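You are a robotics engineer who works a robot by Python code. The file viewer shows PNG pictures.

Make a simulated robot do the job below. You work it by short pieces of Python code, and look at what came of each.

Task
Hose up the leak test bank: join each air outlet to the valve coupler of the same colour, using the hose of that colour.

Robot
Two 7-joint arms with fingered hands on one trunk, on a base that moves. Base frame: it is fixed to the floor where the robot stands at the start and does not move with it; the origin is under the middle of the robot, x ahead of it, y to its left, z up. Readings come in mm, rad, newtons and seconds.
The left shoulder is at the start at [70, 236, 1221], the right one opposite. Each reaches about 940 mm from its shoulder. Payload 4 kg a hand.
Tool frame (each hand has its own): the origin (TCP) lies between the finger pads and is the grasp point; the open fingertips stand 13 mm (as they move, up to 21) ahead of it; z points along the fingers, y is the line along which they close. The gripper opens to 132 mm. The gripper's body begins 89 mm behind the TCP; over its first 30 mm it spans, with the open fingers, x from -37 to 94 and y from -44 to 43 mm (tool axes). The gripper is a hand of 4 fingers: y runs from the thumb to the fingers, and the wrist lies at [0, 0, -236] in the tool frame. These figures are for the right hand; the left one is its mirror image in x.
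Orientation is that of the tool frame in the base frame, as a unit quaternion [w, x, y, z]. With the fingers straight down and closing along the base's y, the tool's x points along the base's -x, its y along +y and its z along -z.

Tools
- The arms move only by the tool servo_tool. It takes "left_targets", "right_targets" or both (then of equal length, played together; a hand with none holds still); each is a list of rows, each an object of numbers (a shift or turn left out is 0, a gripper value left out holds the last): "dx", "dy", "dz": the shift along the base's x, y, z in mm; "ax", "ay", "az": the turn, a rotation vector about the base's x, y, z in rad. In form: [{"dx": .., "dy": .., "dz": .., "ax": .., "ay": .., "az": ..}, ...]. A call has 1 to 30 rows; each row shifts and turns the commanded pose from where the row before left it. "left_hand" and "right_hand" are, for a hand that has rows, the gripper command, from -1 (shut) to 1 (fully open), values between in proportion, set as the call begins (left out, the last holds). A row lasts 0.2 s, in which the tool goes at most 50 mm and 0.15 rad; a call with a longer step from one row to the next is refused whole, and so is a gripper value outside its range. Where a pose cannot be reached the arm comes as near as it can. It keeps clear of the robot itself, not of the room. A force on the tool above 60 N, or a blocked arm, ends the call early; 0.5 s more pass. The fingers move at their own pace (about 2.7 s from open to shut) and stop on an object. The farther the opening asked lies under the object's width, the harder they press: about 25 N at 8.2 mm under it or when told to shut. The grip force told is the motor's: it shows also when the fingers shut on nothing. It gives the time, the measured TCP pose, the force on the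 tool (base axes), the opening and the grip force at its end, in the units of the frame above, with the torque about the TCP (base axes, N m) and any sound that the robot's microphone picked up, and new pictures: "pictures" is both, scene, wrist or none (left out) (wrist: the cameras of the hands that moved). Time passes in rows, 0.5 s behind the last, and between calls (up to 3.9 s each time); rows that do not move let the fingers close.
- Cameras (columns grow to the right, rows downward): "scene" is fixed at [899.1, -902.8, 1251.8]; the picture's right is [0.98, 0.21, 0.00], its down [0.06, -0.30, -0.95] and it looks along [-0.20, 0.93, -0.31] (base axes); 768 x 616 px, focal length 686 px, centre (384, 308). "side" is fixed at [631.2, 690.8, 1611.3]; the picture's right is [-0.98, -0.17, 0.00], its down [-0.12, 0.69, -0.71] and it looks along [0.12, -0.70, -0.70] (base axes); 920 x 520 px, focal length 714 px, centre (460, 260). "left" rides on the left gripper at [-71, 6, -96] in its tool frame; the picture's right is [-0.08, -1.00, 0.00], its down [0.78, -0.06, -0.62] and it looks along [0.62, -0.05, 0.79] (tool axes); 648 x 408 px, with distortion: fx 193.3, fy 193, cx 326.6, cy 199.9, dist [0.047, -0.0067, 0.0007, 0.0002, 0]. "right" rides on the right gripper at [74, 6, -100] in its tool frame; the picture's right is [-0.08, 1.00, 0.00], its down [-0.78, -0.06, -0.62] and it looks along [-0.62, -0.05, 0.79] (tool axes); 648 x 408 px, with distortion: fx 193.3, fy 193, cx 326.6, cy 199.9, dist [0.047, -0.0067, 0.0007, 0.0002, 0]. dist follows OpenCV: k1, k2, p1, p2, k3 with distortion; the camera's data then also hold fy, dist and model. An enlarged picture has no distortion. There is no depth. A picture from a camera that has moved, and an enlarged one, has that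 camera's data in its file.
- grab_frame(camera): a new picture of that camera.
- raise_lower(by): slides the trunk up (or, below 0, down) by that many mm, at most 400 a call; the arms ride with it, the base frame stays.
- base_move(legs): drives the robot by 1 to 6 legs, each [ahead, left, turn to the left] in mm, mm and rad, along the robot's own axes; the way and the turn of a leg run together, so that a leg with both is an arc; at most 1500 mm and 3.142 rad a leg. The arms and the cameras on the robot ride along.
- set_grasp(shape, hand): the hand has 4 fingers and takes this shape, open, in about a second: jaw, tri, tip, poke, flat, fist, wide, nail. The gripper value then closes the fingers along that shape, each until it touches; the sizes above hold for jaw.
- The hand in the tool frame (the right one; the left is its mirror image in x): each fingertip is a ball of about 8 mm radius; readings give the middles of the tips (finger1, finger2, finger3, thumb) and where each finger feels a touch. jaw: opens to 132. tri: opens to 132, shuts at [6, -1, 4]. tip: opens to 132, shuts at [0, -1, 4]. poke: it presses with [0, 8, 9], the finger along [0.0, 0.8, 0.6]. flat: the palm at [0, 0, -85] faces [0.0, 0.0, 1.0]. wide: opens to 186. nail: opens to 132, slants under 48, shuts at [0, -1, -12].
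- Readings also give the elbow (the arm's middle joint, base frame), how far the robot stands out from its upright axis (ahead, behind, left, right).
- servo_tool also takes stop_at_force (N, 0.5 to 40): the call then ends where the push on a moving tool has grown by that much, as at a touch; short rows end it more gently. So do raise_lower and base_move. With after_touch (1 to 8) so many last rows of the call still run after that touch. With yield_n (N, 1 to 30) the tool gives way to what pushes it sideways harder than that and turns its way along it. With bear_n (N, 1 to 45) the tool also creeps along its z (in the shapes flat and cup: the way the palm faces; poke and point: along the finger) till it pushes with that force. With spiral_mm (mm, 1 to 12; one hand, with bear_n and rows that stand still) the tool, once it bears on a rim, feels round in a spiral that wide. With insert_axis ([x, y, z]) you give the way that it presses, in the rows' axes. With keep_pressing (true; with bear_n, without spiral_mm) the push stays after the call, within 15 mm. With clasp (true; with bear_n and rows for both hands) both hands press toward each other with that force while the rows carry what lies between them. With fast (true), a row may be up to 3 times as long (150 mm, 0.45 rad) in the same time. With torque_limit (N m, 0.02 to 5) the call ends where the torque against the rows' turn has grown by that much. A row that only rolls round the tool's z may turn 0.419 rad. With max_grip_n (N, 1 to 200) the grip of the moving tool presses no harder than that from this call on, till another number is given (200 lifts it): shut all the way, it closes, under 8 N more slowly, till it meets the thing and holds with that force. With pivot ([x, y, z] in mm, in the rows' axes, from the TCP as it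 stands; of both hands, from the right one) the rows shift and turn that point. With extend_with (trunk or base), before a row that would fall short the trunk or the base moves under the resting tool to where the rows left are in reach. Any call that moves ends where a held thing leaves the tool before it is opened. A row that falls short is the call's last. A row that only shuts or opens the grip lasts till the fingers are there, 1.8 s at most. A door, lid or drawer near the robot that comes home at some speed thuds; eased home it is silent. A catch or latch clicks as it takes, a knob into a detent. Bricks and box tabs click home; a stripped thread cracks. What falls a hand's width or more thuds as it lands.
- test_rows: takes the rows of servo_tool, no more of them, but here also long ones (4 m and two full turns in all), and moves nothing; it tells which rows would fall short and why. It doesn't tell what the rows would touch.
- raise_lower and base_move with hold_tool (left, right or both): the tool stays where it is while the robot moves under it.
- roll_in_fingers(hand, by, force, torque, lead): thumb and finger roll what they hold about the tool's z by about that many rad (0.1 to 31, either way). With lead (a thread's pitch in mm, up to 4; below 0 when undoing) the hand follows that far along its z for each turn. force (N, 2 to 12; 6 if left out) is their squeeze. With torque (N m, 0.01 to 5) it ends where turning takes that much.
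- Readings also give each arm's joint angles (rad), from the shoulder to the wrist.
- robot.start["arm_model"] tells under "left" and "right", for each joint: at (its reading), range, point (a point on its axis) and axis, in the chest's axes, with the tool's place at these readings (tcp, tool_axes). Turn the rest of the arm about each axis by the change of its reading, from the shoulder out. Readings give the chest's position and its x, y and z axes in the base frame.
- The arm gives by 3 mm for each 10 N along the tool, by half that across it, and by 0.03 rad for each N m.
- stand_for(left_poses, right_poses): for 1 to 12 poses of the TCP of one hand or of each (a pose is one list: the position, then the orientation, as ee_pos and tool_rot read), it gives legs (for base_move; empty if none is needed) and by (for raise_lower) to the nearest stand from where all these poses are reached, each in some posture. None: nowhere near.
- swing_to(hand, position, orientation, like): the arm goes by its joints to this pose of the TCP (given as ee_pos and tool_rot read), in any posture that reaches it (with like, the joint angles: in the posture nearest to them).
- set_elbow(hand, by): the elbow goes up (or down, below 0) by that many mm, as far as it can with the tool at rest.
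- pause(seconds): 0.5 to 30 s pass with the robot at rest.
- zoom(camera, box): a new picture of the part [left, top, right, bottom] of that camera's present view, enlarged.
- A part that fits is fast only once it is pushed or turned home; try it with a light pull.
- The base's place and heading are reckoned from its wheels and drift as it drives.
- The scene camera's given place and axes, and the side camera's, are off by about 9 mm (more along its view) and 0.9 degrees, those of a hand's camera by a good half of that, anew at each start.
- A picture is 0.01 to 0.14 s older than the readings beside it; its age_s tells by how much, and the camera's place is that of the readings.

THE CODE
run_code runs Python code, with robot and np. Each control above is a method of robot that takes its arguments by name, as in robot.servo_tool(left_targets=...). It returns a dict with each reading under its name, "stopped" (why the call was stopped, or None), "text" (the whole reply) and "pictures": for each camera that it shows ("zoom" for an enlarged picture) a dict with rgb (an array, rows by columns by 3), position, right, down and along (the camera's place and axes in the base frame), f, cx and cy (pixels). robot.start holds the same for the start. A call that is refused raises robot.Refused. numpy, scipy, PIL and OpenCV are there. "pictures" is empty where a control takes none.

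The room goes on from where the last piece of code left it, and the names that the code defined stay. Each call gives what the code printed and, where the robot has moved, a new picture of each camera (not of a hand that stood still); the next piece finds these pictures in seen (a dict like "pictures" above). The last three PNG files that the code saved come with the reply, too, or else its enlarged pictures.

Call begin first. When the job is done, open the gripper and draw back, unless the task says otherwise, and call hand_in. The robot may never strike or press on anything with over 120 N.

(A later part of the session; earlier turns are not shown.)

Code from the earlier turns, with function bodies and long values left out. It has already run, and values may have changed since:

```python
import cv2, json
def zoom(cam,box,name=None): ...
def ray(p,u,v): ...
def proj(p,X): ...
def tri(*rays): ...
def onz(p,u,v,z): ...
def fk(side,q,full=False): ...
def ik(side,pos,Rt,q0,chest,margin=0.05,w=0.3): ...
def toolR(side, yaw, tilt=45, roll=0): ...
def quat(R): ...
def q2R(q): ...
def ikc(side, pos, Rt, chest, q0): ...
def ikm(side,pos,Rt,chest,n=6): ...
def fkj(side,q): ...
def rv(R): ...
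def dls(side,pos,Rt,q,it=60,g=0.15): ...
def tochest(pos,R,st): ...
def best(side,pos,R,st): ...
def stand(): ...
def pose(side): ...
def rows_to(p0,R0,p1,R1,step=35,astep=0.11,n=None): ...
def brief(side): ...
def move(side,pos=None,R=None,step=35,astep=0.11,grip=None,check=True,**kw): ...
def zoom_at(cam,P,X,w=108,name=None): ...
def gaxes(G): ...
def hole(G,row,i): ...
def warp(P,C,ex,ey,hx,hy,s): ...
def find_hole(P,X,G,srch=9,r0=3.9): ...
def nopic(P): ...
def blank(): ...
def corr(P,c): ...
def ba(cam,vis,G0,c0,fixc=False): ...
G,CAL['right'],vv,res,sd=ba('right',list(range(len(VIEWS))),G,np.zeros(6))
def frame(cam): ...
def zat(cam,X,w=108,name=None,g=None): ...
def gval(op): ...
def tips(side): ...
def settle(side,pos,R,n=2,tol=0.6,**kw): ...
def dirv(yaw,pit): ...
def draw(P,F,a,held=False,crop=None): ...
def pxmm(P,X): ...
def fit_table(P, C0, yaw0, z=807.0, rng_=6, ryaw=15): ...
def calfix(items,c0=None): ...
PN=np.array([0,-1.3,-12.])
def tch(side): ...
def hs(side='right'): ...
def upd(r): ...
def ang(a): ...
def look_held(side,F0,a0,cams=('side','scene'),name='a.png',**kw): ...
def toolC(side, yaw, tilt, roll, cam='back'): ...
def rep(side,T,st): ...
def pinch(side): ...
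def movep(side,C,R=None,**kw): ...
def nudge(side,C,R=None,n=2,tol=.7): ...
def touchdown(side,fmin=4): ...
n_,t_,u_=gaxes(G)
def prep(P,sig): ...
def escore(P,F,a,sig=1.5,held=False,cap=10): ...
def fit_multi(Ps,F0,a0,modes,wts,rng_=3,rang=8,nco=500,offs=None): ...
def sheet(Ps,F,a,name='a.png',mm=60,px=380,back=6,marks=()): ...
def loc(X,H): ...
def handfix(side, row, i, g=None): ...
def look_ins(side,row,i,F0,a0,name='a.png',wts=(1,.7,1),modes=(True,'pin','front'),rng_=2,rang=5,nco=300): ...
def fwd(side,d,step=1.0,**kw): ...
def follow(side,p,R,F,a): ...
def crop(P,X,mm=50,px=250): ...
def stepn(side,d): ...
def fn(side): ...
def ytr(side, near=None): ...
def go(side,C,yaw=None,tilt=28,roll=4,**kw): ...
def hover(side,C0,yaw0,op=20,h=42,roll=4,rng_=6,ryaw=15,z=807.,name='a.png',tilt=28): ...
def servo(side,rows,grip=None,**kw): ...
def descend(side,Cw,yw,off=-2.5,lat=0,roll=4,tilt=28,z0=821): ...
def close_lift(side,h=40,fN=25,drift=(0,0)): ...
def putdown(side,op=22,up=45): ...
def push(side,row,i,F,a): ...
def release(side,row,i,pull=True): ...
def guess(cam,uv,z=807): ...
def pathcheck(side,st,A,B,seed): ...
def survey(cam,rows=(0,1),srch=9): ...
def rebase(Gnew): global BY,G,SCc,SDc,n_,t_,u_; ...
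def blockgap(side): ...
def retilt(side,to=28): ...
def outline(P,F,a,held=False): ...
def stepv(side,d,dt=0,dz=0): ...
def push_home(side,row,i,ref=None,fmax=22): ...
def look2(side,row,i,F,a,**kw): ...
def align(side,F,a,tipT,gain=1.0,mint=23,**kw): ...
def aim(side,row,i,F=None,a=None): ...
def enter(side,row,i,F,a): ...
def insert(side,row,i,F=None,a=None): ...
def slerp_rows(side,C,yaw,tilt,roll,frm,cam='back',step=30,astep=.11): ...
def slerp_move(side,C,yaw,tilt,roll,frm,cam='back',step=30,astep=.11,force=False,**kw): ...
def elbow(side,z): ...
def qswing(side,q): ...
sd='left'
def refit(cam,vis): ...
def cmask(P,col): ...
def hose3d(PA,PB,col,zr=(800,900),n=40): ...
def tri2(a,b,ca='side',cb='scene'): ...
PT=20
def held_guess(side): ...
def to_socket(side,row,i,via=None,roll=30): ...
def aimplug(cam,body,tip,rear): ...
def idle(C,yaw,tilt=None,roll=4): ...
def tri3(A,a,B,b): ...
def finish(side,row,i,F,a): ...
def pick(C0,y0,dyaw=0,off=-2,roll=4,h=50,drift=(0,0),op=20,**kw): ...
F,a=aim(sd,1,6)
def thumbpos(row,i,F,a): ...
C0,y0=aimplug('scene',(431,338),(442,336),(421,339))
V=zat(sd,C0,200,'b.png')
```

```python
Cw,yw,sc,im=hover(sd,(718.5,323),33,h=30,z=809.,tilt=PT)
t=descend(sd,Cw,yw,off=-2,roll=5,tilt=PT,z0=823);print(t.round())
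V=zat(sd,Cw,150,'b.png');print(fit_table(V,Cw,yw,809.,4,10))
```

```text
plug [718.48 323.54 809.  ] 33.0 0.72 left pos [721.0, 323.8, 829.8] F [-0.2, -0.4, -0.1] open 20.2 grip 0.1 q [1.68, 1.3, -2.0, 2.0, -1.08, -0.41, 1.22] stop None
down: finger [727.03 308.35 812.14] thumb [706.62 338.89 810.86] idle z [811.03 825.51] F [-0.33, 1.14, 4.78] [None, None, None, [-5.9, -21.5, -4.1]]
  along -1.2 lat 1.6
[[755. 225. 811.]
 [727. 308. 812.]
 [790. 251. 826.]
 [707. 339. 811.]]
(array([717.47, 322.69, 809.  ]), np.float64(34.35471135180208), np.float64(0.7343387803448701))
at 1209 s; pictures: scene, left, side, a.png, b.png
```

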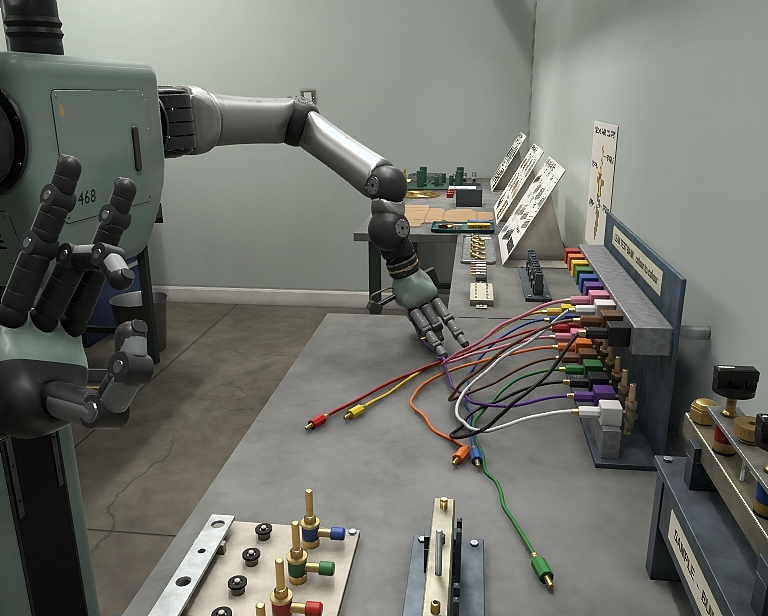

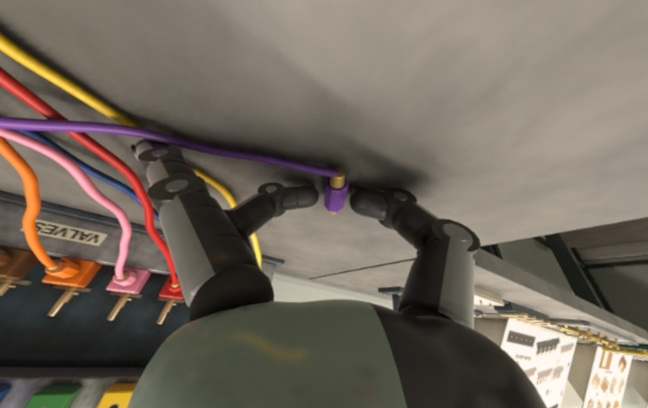

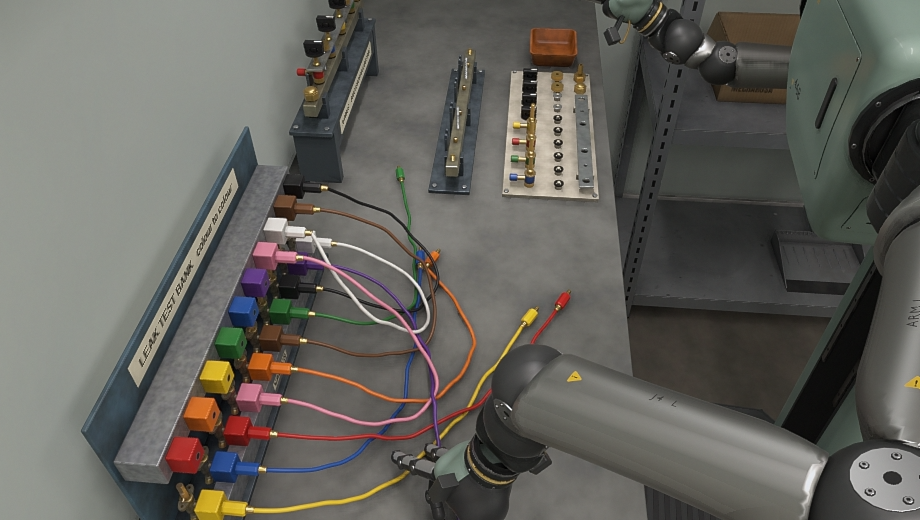

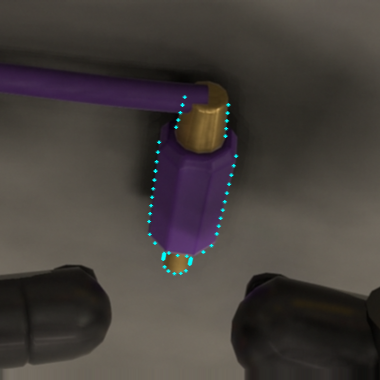

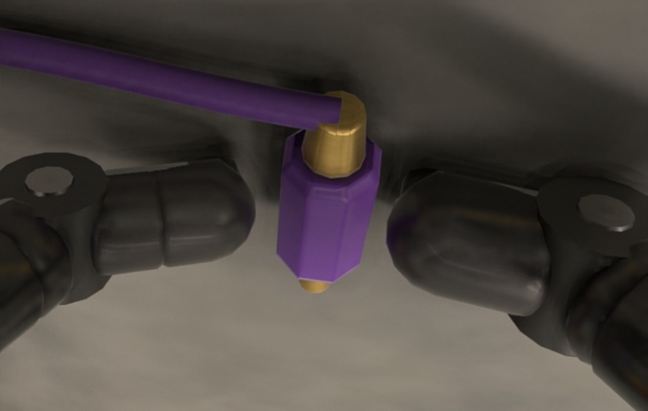

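```python
close_lift(sd,50,drift=(10,-15))
go(sd,(780,240,960),20,PT,25,step=14,astep=.07,stop_at_force=5)
go(sd,(830,160,990),8,PT,32,step=14,astep=.07,stop_at_force=5);print(hs(sd),brief(sd))
to_socket(sd,1,5,roll=32)
F,a=aim(sd,1,5);print(thumbpos(1,5,F,a))
```

```text
closed 10.4 lifted pos [732.3, 307.8, 848.1] F [0.9, 0.6, 0.1] open 7.9 grip 11.9 tips [[-23.1, 79.7, 3.5], [0.7, 11.1, -11.5], [23.1, 80.1, 2.9], [-0.2, -15.0, -12.8]] touch [None, [-0.4, 4.2, -8.9], None, [0.1, -8.7, -10.4]] stop None
pos [836.3, 154.8, 980.6] F [0.0, 0.7, -0.6] open 7.8 grip 11.3 tips [[-23.4, 79.0, 3.0], [0.7, 11.1, -11.5], [23.3, 79.6, 4.4], [-0.2, -15.0, -12.8]] touch [None, [0.8, 5.3, -9.0], None, [0.4, -8.9, -10.3]] stop None left pos [836.3, 154.8, 980.6] F [0.0, 0.7, -0.6] open 7.8 grip 11.3 q [1.76, 1.16, -1.77, 1.84, -0.88, 0.15, 0.99] stop None
pos [940.6, 114.3, 964.8] F [0.3, -0.5, 0.0] open 7.8 grip 11.3 tips [[-23.4, 79.0, 3.0], [0.7, 11.1, -11.5], [23.3, 79.6, 4.4], [-0.2, -15.0, -12.8]] touch [None, [1.0, 4.7, -8.3], None, [-0.4, -9.7, -9.7]] stop None
  tip [-15.66  -1.2   -0.87] ang [-0.3 -0.3] sc [0.77, 0.03, 0.86] hf [0.42 0.26 0.17] 3 tilt 20.1 op 7.8
  tip [-4.91 -0.28  0.04] ang [0.4 0.3] sc [0.75, 0.04, 0.87] hf [ 0.02 -0.47 -0.99] 3 tilt 20.5 op 7.7
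[array([-14.44,   0.95,   1.71]), array([-14.74,  12.2 ,  -4.27]), array([-16.04,  37.89, -16.02]), array([-22.23,  67.21, -14.55]), array([ 12.06, -71.14,  39.98])]
at 1230 s; pictures: scene, left, side, a.png
```

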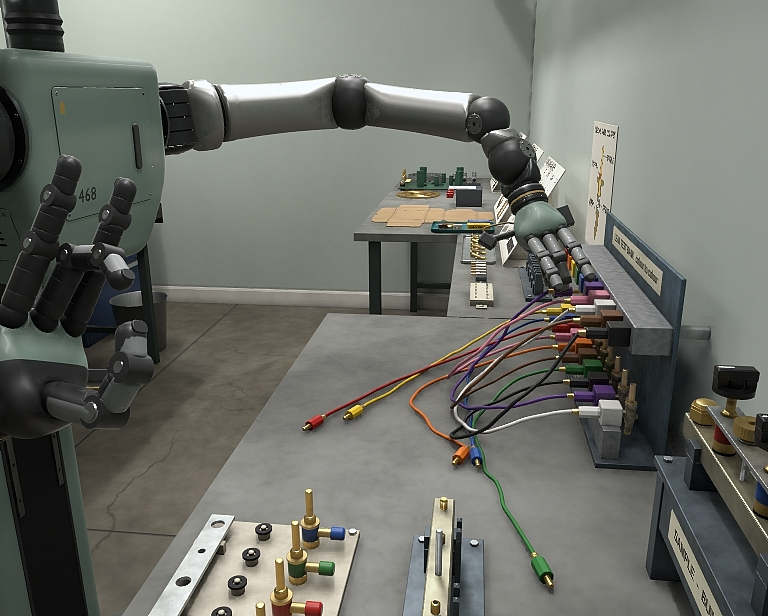

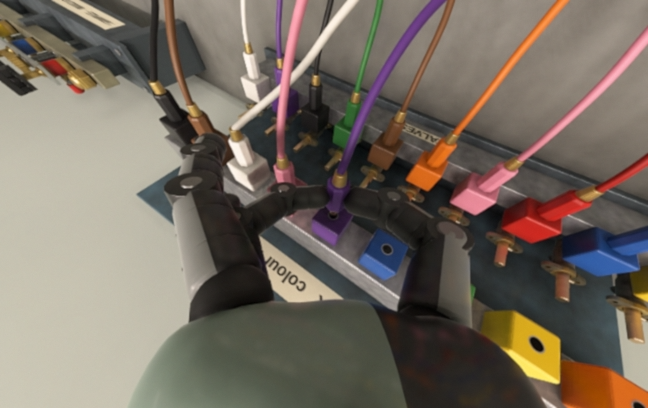

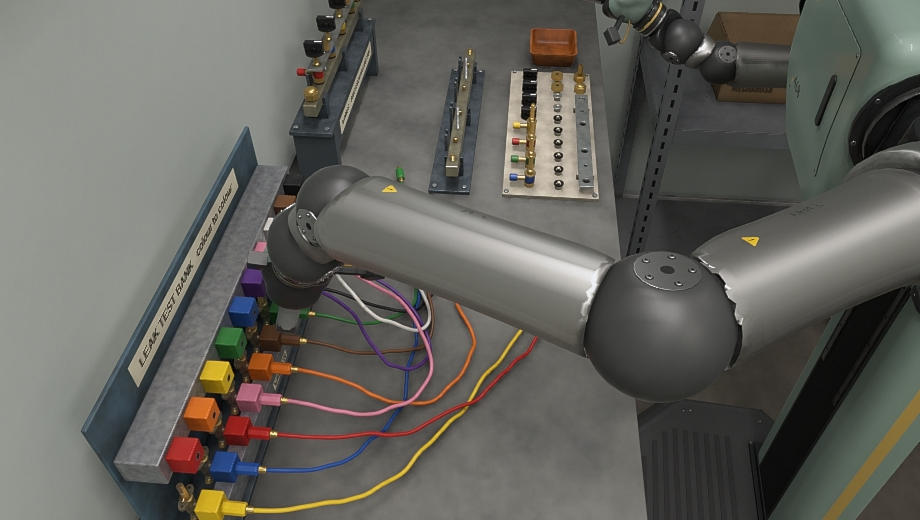

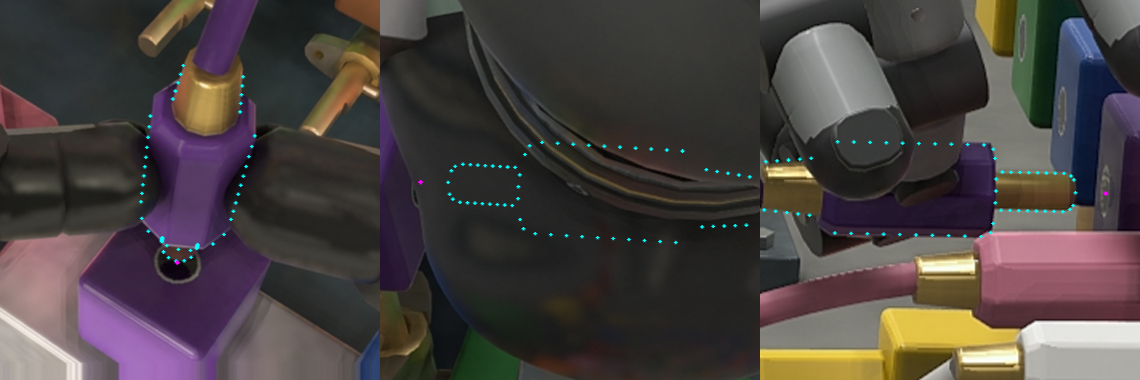

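```python
finish(sd,1,5,F,a)
go(sd,(800,0,1030),-40,PT,15,step=25)
go(sd,(800,-170,960),-85,15,6,step=20)
V=zat(sd,[825,-100,815],260,'b.png');zoom('scene',[390,330,650,600],'c.png');print(brief(sd))
```

```text
entered [ 4.44 -0.06  1.74] [0.7, 0.7, 0.5] cock 0.5
  >> heard: snap
push [(-23.3, -0.4, 0.8, -3.9), (-19.2, -0.1, 0.9, -4.5), (-20.4, 0.5, 1.1, -7.8), (-19.9, 0.3, 0.7, -11.0), (-19.8, -0.7, 1.0, -13.7), (-19.6, -0.6, 0.8, -16.8), (-17.9, -0.8, -0.7, -18.1), (-12.3, 1.5, -0.8, -15.9), (-12.2, 1.5, -0.9, -16.9)] snap True lateral [-16.83, -1.55, 5.32] 7.2 [-3.3, -3.0]
pull [(-12.3, -9.8), (-12.6, -2.2), (-12.8, 3.7)]
left pos [797.6, -172.9, 947.5] F [-0.6, -0.2, 0.3] open 24.0 grip 0.0 q [1.87, 0.09, -1.98, 1.3, -1.01, 0.55, -0.14] stop None
at 1253 s; pictures: scene, left, side, a.png, b.png, c.png
```

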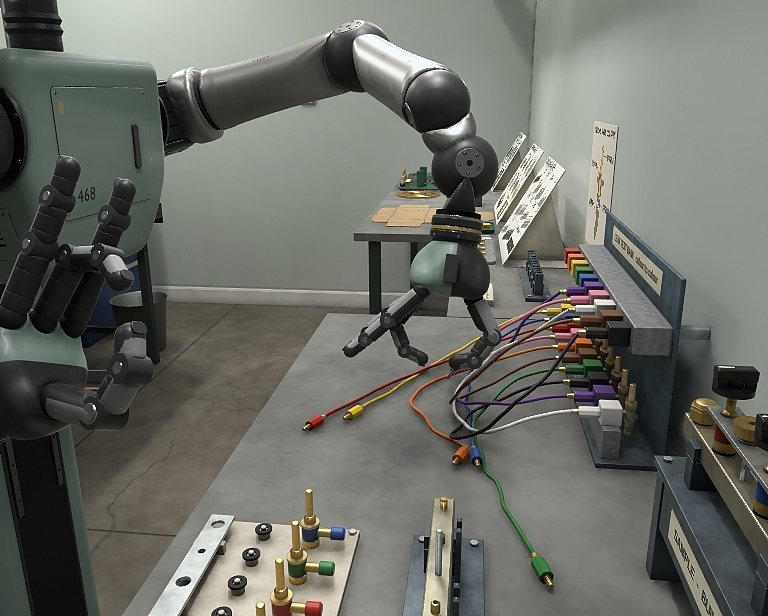

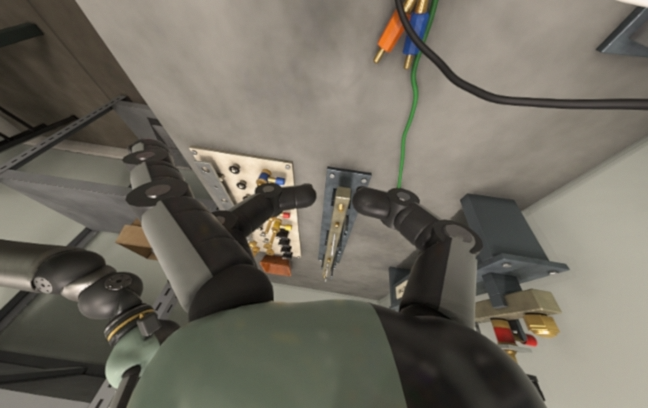

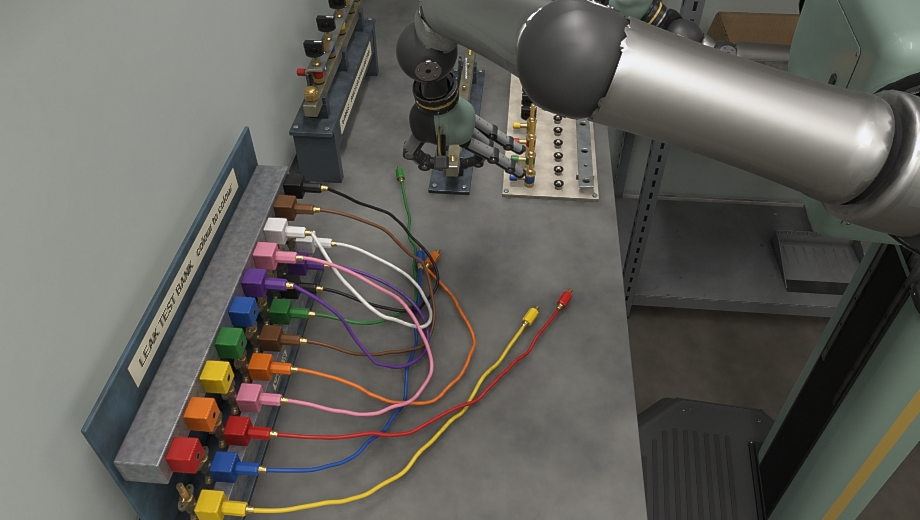

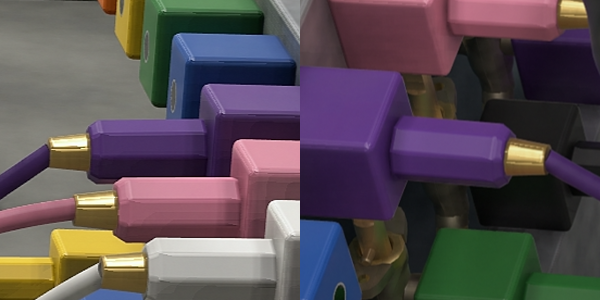

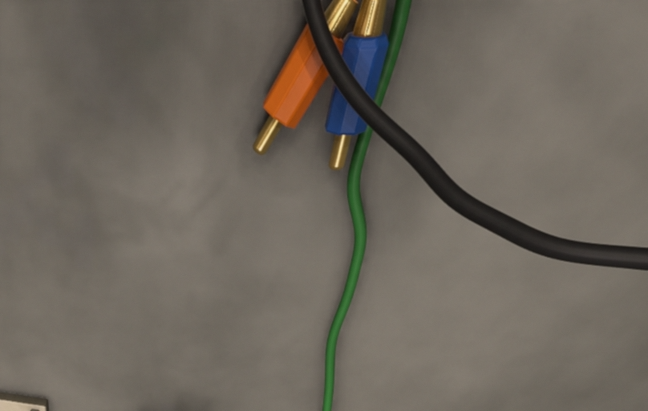

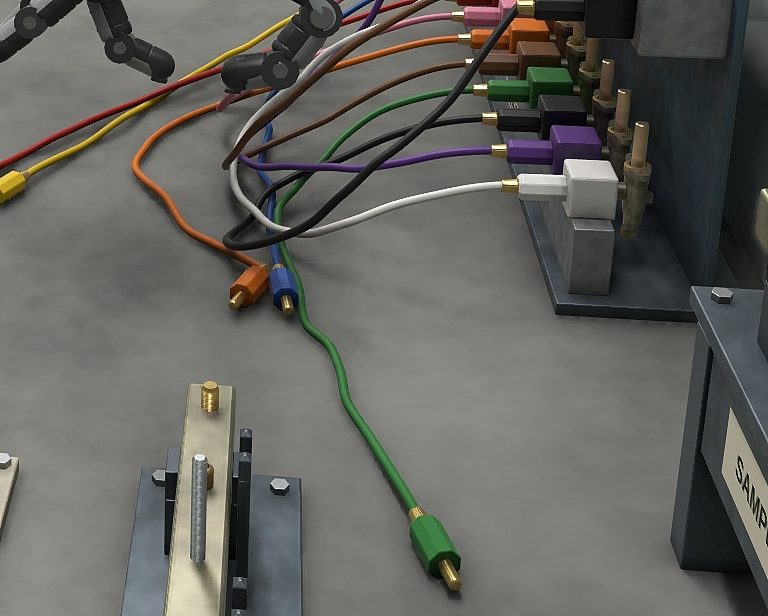

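```python
def cmask(P,col):
    hsv=cv2.cvtColor(P['rgb'],cv2.COLOR_RGB2HSV).astype(int);h,s,v=hsv[...,0],hsv[...,1],hsv[...,2]
    m={'purple':(h>125)&(h<150)&(s>90)&(v>35),'green':(h>50)&(h<85)&(s>90)&(v>30),'blue':(h>102)&(h<120)&(s>130)&(v>40),'orange':(h>6)&(h<18)&(s>170)&(v>120)}[col]
    return cv2.distanceTransform(m.astype(np.uint8),cv2.DIST_L2,3)
go(sd,(760,-35,890),-62,10,4,step=20,grip=gval(13))
PA=zat(sd,[765,-25,806],220,'a.png');PB=zat('scene',[770,-25,815],160,'b.png')
for o in hose3d(PA,PB,'orange',zr=(800,830)): print(o)
```

```text
((351, 0), [[738.0, 19.0, 807.0], [736.0, 21.0, 821.0]], 4.5)
((346, 40), [[742.0, 12.0, 807.0], [742.0, 13.0, 809.0], [739.0, 16.0, 827.0]], 4.3)
((343, 80), [[747.0, 5.0, 808.0]], 4.5)
((341, 120), [[752.0, -3.0, 809.0]], 4.7)
((338, 161), [[759.0, -12.0, 809.0]], 4.6)
((332, 201), [[766.0, -24.0, 805.0], [764.0, -22.0, 810.0]], 4.6)
((323, 241), [[771.0, -36.0, 807.0]], 4.3)
((323, 285), [[782.0, -50.0, 805.0]], 4.5)
((330, 325), [[794.0, -62.0, 806.0]], 4.1)
((342, 373), [[812.0, -76.0, 808.0]], 1.5)
at 1255 s; pictures: scene, left, side, a.png, b.png
```

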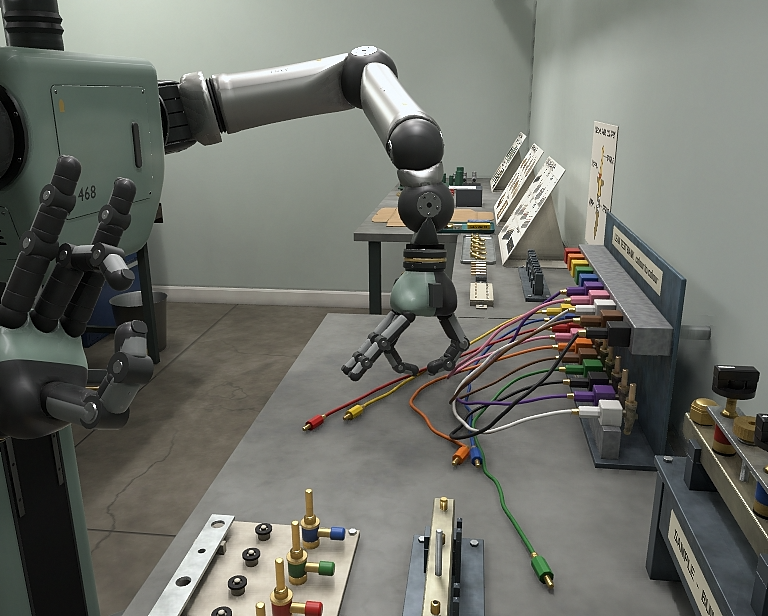

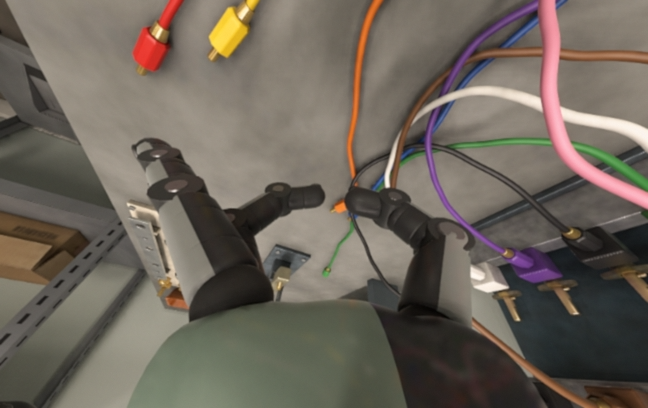

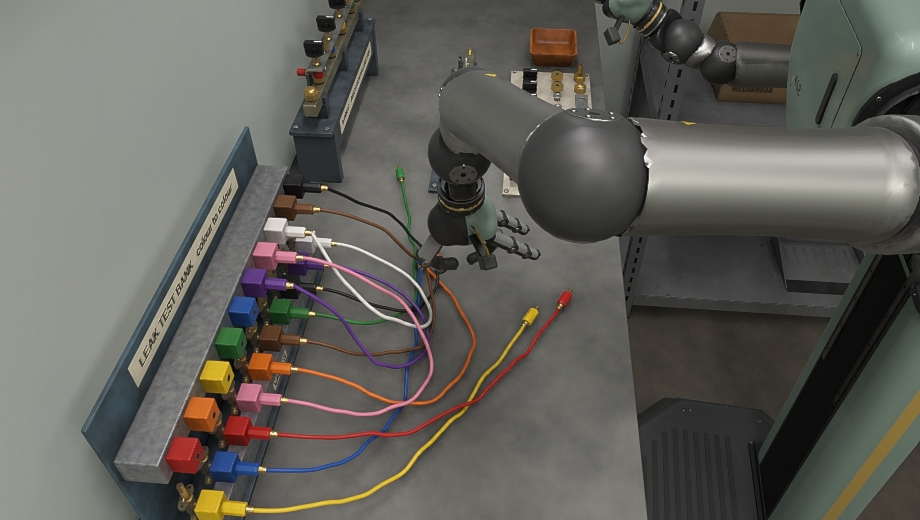

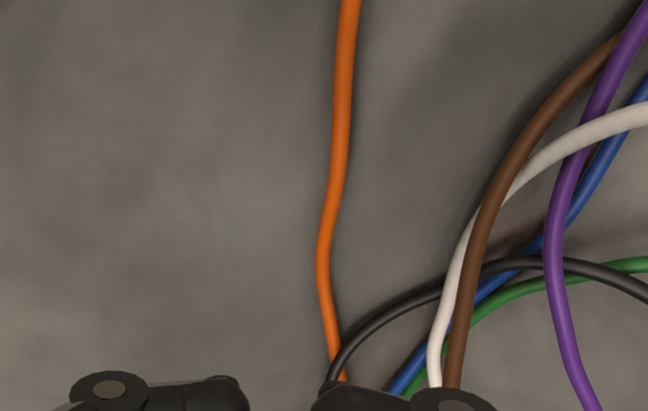

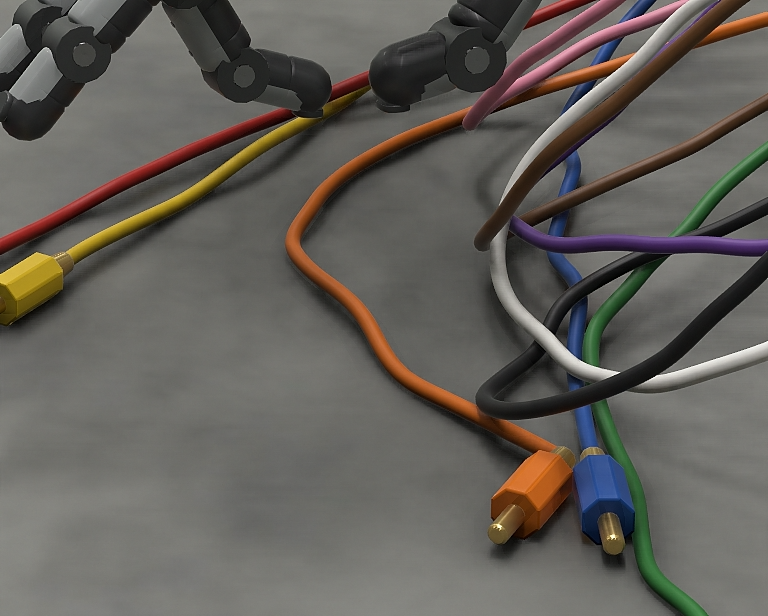

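```python
go(sd,(765,-24,845),-60,10,4,step=10,stop_at_force=5)
go(sd,(765,-24,822),-60,10,4,step=6,stop_at_force=6)
t=touchdown(sd)
servo(sd,[{}]*6,grip=-1,max_grip_n=6);print(hs(sd))
servo(sd,[dict(dz=2,dx=-2)]*3+[dict(dz=4,dx=-6,dy=-3)]*4,stop_at_force=8);print(hs(sd))
zat('scene',[770,-50,820],160,'b.png');zat('left',pinch(sd),170,'a.png')
```

```text
down: finger [752.81 -31.19 809.2 ] thumb [778.46 -14.96 808.65] idle z [811.08 820.46] F [0.33, 0.05, 6.45] [None, None, None, [-5.7, -16.6, -3.6]]
pos [764.1, -27.4, 798.2] F [-0.5, -0.4, 6.5] open 0.0 grip 5.8 tips [[-23.0, 92.3, -5.0], [-0.1, 5.9, -10.5], [22.8, 84.6, 0.7], [0.2, -9.6, -12.9]] touch [[-23.1, 92.8, 1.3], None, None, [-6.0, -11.9, -4.6]] stop None
pos [734.1, -36.3, 818.9] F [-0.1, -0.2, -0.4] open 0.0 grip 3.7 tips [[-22.1, 89.6, -2.9], [-0.1, 5.9, -10.5], [23.1, 94.3, -4.8], [-0.6, -10.8, -12.0]] touch None stop None
at 1269 s; pictures: scene, left, side, b.png, a.png
```

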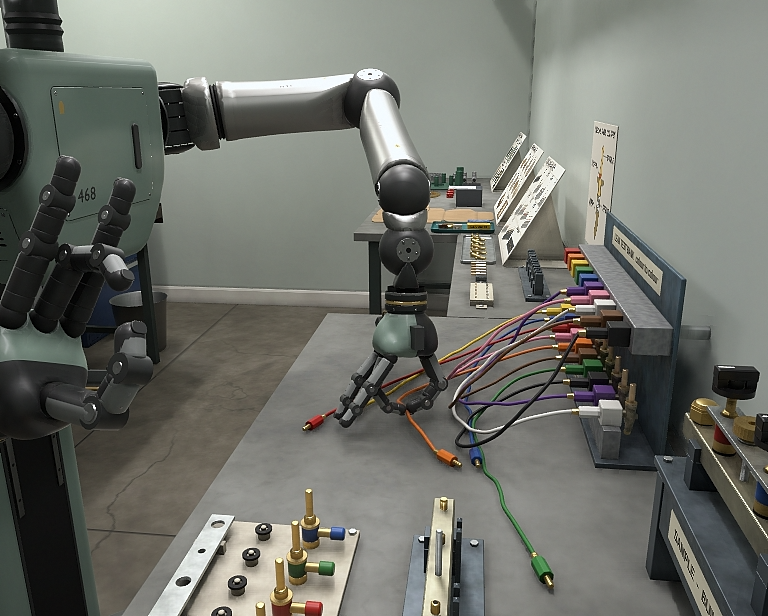

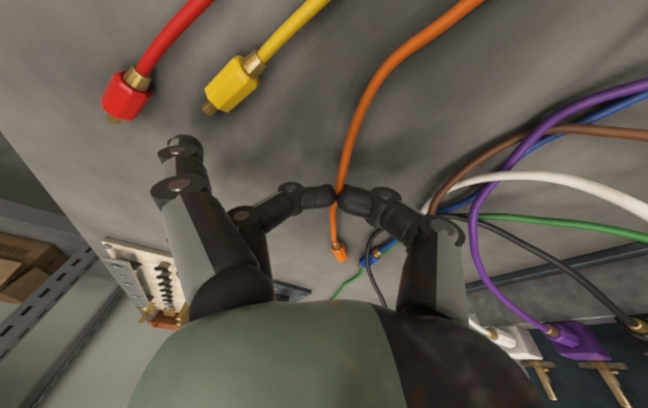

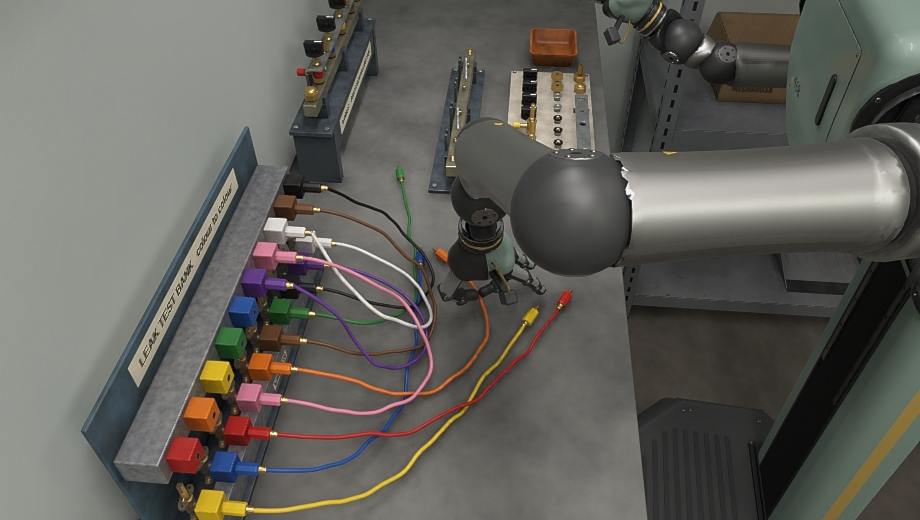

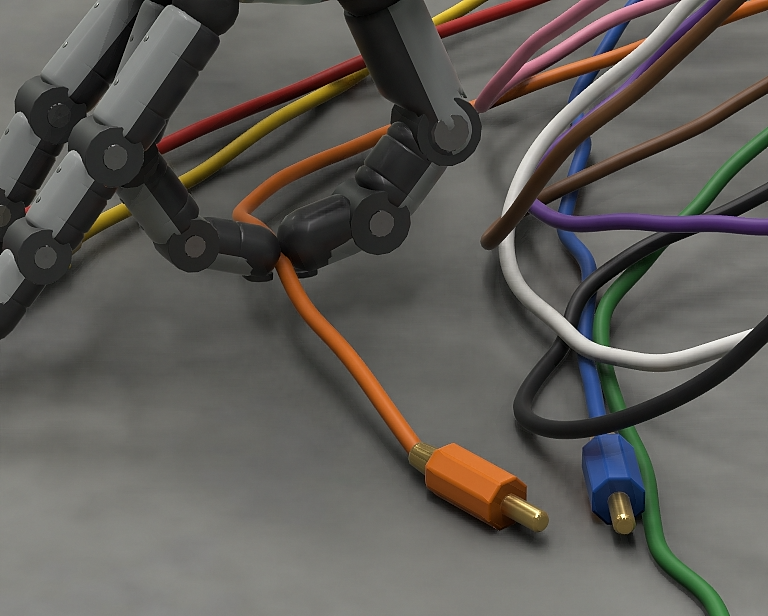

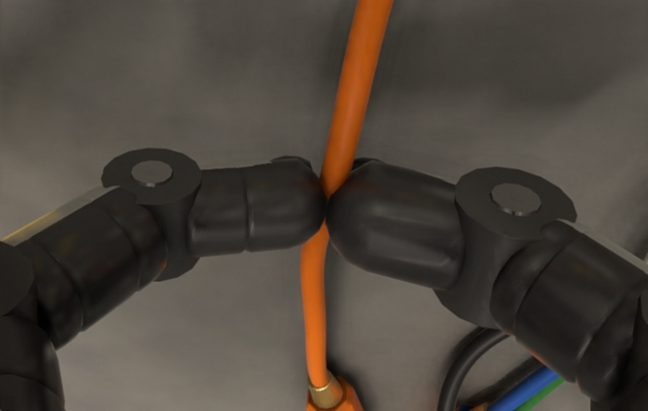

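```python
go(sd,(700,-55,845),-55,10,12,step=8,stop_at_force=4)
go(sd,(672,-85,838),-45,10,10,step=8,stop_at_force=3)
servo(sd,[{}]*5,grip=gval(20),max_grip_n=200)
go(sd,(690,-95,890),-45,15,8,step=12)
zat('scene',[740,-100,820],200,'b.png');
```

```text
at 1276 s; pictures: scene, left, side, b.png
```

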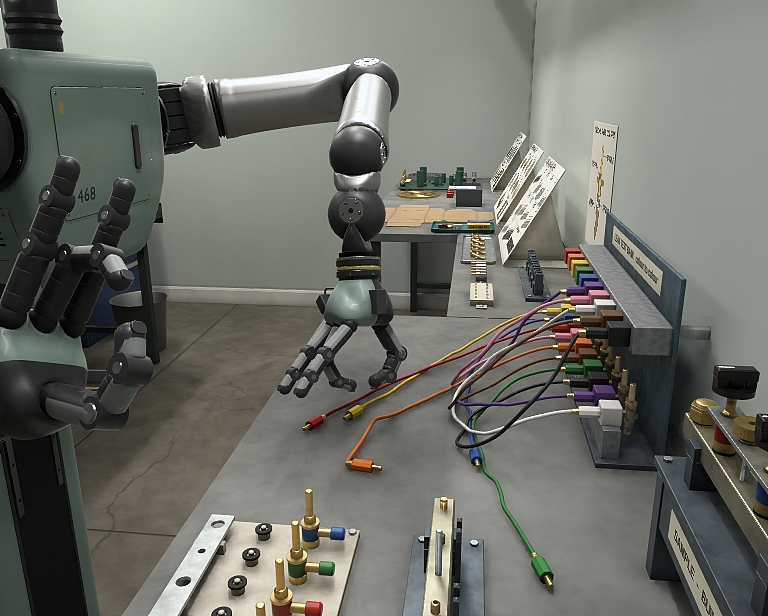

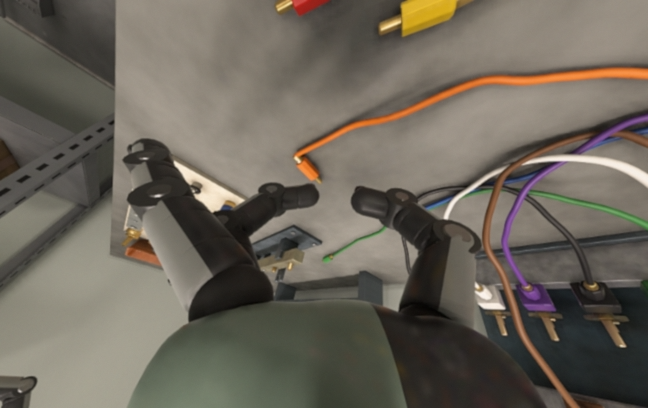

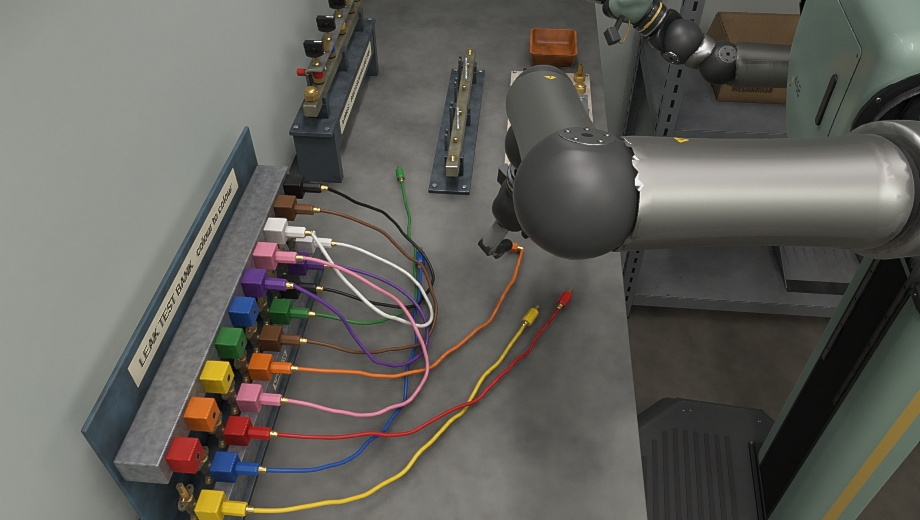

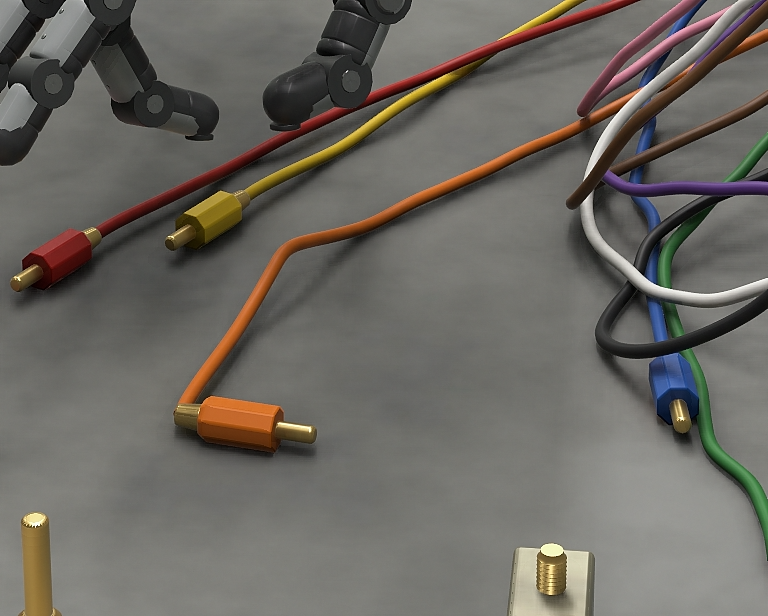

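```python
go(sd,(780,-150,930),-55,24,8,step=20,grip=gval(13))
go(sd,(860,-180,885),-58,24,4,step=15)
PA=zat(sd,[862,-170,806],220,'a.png');PB=zat('scene',[860,-160,815],160,'b.png')
for o in hose3d(PA,PB,'green',zr=(800,830)): print(o, onz(PA,*o[0],805).round())
print(brief(sd))
```

```text
((474, 0), [[855.0, -118.0, 800.0], [854.0, -118.0, 804.0], [844.0, -112.0, 829.0]], 2.1) [ 853. -117.  805.]
((433, 50), [[855.0, -129.0, 803.0]], 3.0) [ 854. -128.  805.]
((405, 86), [[857.0, -138.0, 801.0], [854.0, -136.0, 808.0], [845.0, -128.0, 830.0]], 4.0) [ 855. -137.  805.]
((387, 122), [[857.0, -144.0, 808.0]], 4.6) [ 858. -145.  805.]
((379, 163), [[865.0, -154.0, 804.0], [853.0, -143.0, 828.0]], 4.7) [ 864. -154.  805.]
((369, 203), [[871.0, -164.0, 804.0]], 4.6) [ 871. -163.  805.]
((348, 238), [[874.0, -175.0, 806.0]], 4.4) [ 875. -176.  805.]
((325, 271), [[876.0, -186.0, 809.0]], 4.7) [ 878. -189.  805.]
((298, 302), [[880.0, -205.0, 806.0], [876.0, -199.0, 813.0], [875.0, -197.0, 814.0], [871.0, -192.0, 821.0]], 4.5) [ 880. -205.  805.]
((278, 339), [[881.0, -215.0, 815.0]], 4.6) [ 887. -225.  805.]
((263, 378), [[897.0, -247.0, 805.0]], 4.7) [ 897. -248.  805.]
left pos [862.4, -181.9, 875.3] F [-0.5, 0.1, 0.5] open 12.7 grip 0.0 q [1.66, 0.16, -1.94, 1.27, -0.81, 0.19, 0.22] stop None
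at 1280 s; pictures: scene, left, side, a.png, b.png
```

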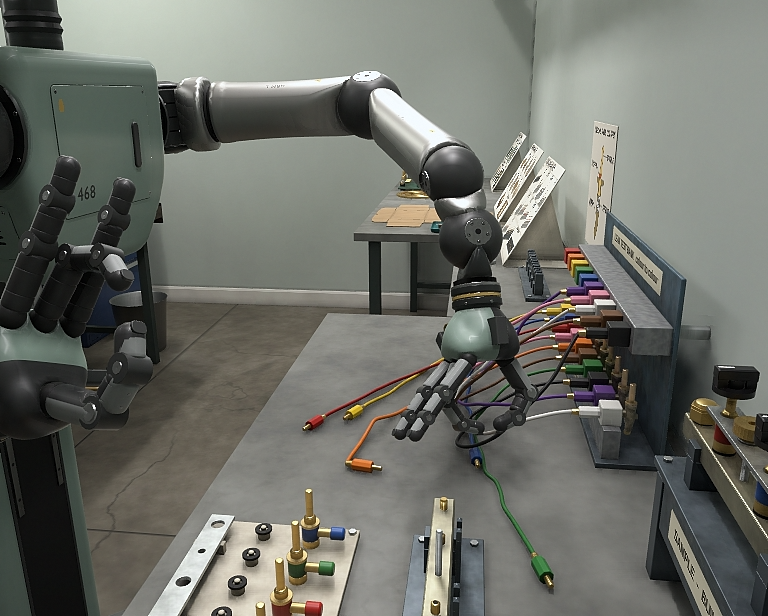

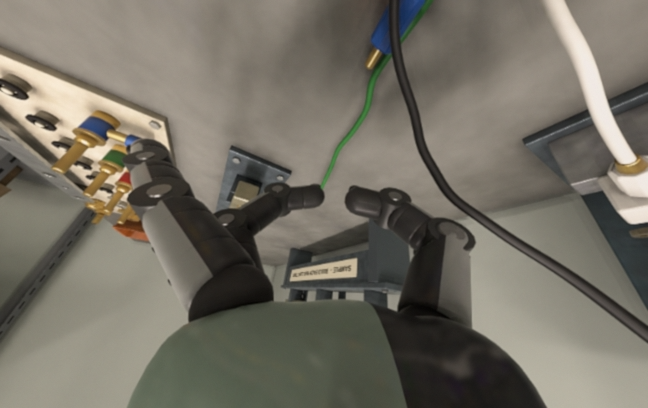

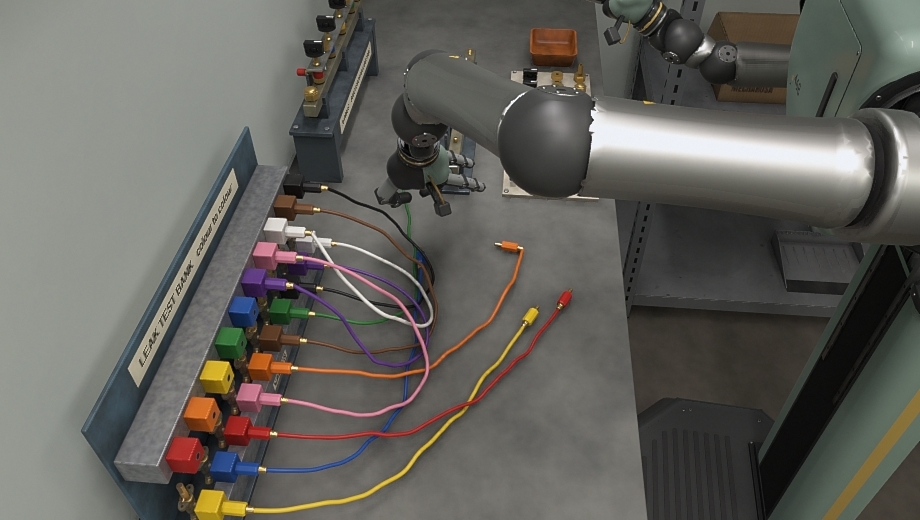

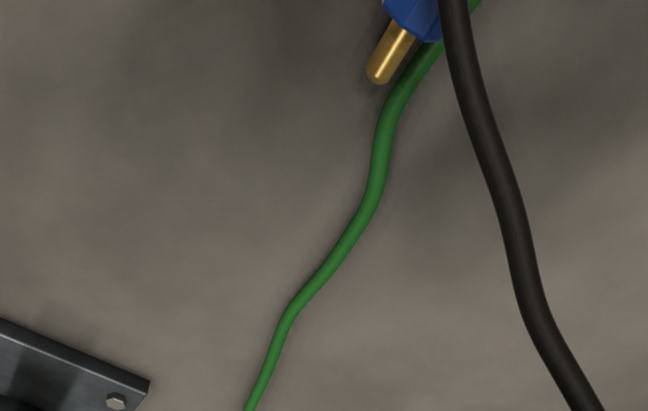

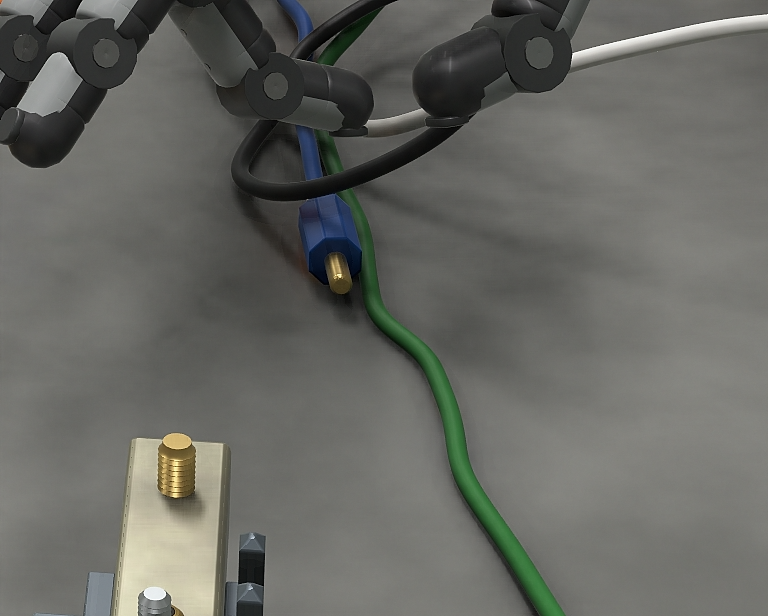

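```python
go(sd,(873,-170,845),-62,18,4,step=10,stop_at_force=5)
go(sd,(873,-170,822),-62,18,4,step=6,stop_at_force=6)
t=touchdown(sd)
servo(sd,[{}]*6,grip=-1,max_grip_n=6);print(hs(sd))
servo(sd,[dict(dz=2,dx=1)]*4,stop_at_force=8)
go(sd,(925,-150,822),-62,26,5,step=8,stop_at_force=5)
zat('scene',[890,-150,820],160,'b.png');print(brief(sd))
```

```text
down: finger [ 861.71 -177.46  810.77] thumb [ 888.54 -163.23  809.32] idle z [811.77 825.47] F [-0.29, 0.17, 4.28] [None, None, None, [-6.2, -16.9, -3.2]]
pos [873.5, -174.0, 798.7] F [-0.4, 0.3, 4.8] open 0.0 grip 6.6 tips [[-23.3, 95.3, -6.1], [0.1, 6.5, -9.5], [22.8, 86.9, -1.5], [-0.3, -10.1, -12.7]] touch [[-25.1, 94.4, -0.3], None, None, None] stop None
left pos [926.6, -155.0, 812.4] F [-0.3, -0.4, 1.7] open 0.0 grip 6.2 q [1.52, 0.04, -2.04, 0.83, -0.71, 0.43, -0.05] stop None
at 1293 s; pictures: scene, left, side, b.png
```

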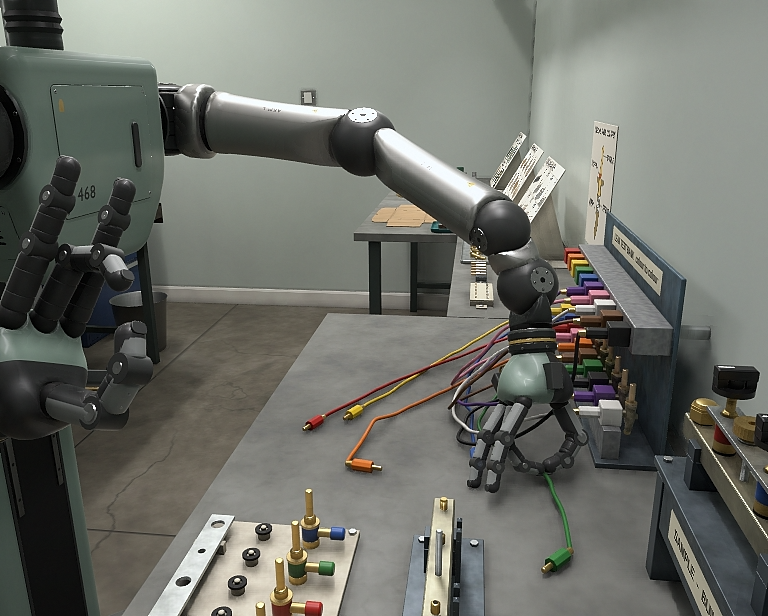

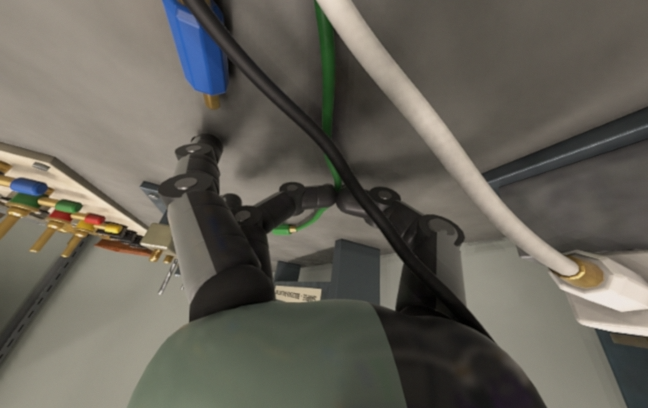

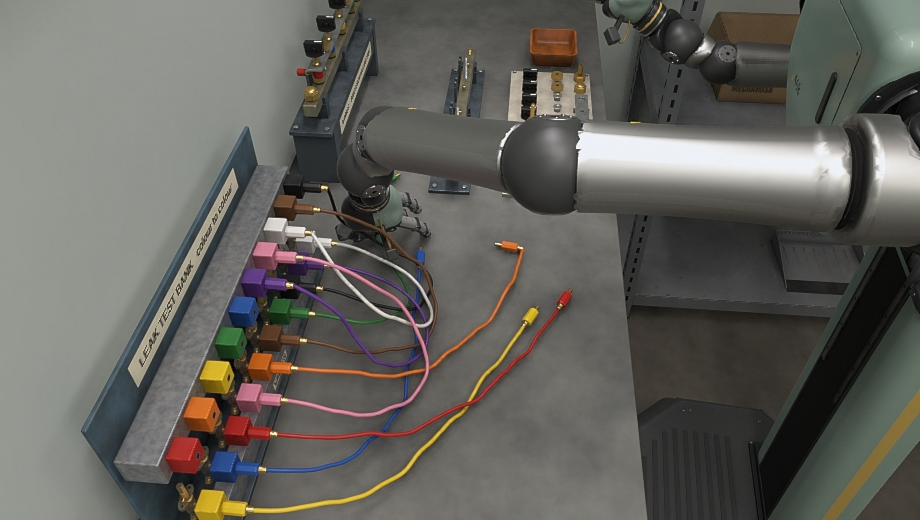

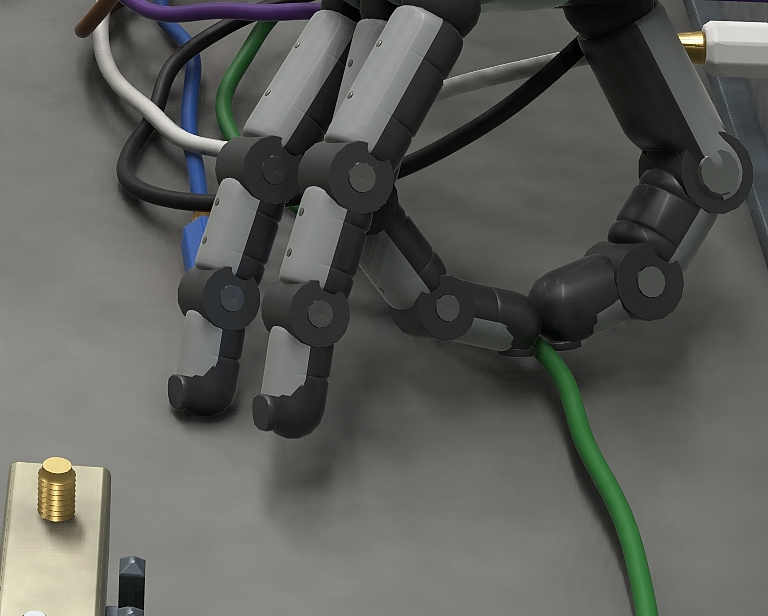

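```python
servo(sd,[dict(dz=-2)]*3,stop_at_force=6)
servo(sd,[{}]*5,grip=gval(18),max_grip_n=200)
go(sd,(915,-160,835),-62,22,6,step=8,stop_at_force=5)
go(sd,(855,-200,850),-62,15,6,step=10,stop_at_force=5)
go(sd,(835,-200,890),-70,12,6,step=10,stop_at_force=5)
zoom('scene',[390,330,650,600],'b.png');zoom('side',[280,150,540,380],'a.png');print(brief(sd))
```

```text
left pos [833.2, -204.4, 879.3] F [-0.5, -0.7, -0.1] open 17.4 grip 0.1 q [1.71, -0.1, -2.03, 0.99, -1.02, 0.49, 0.0] stop None
at 1304 s; pictures: scene, left, side, b.png, a.png
```

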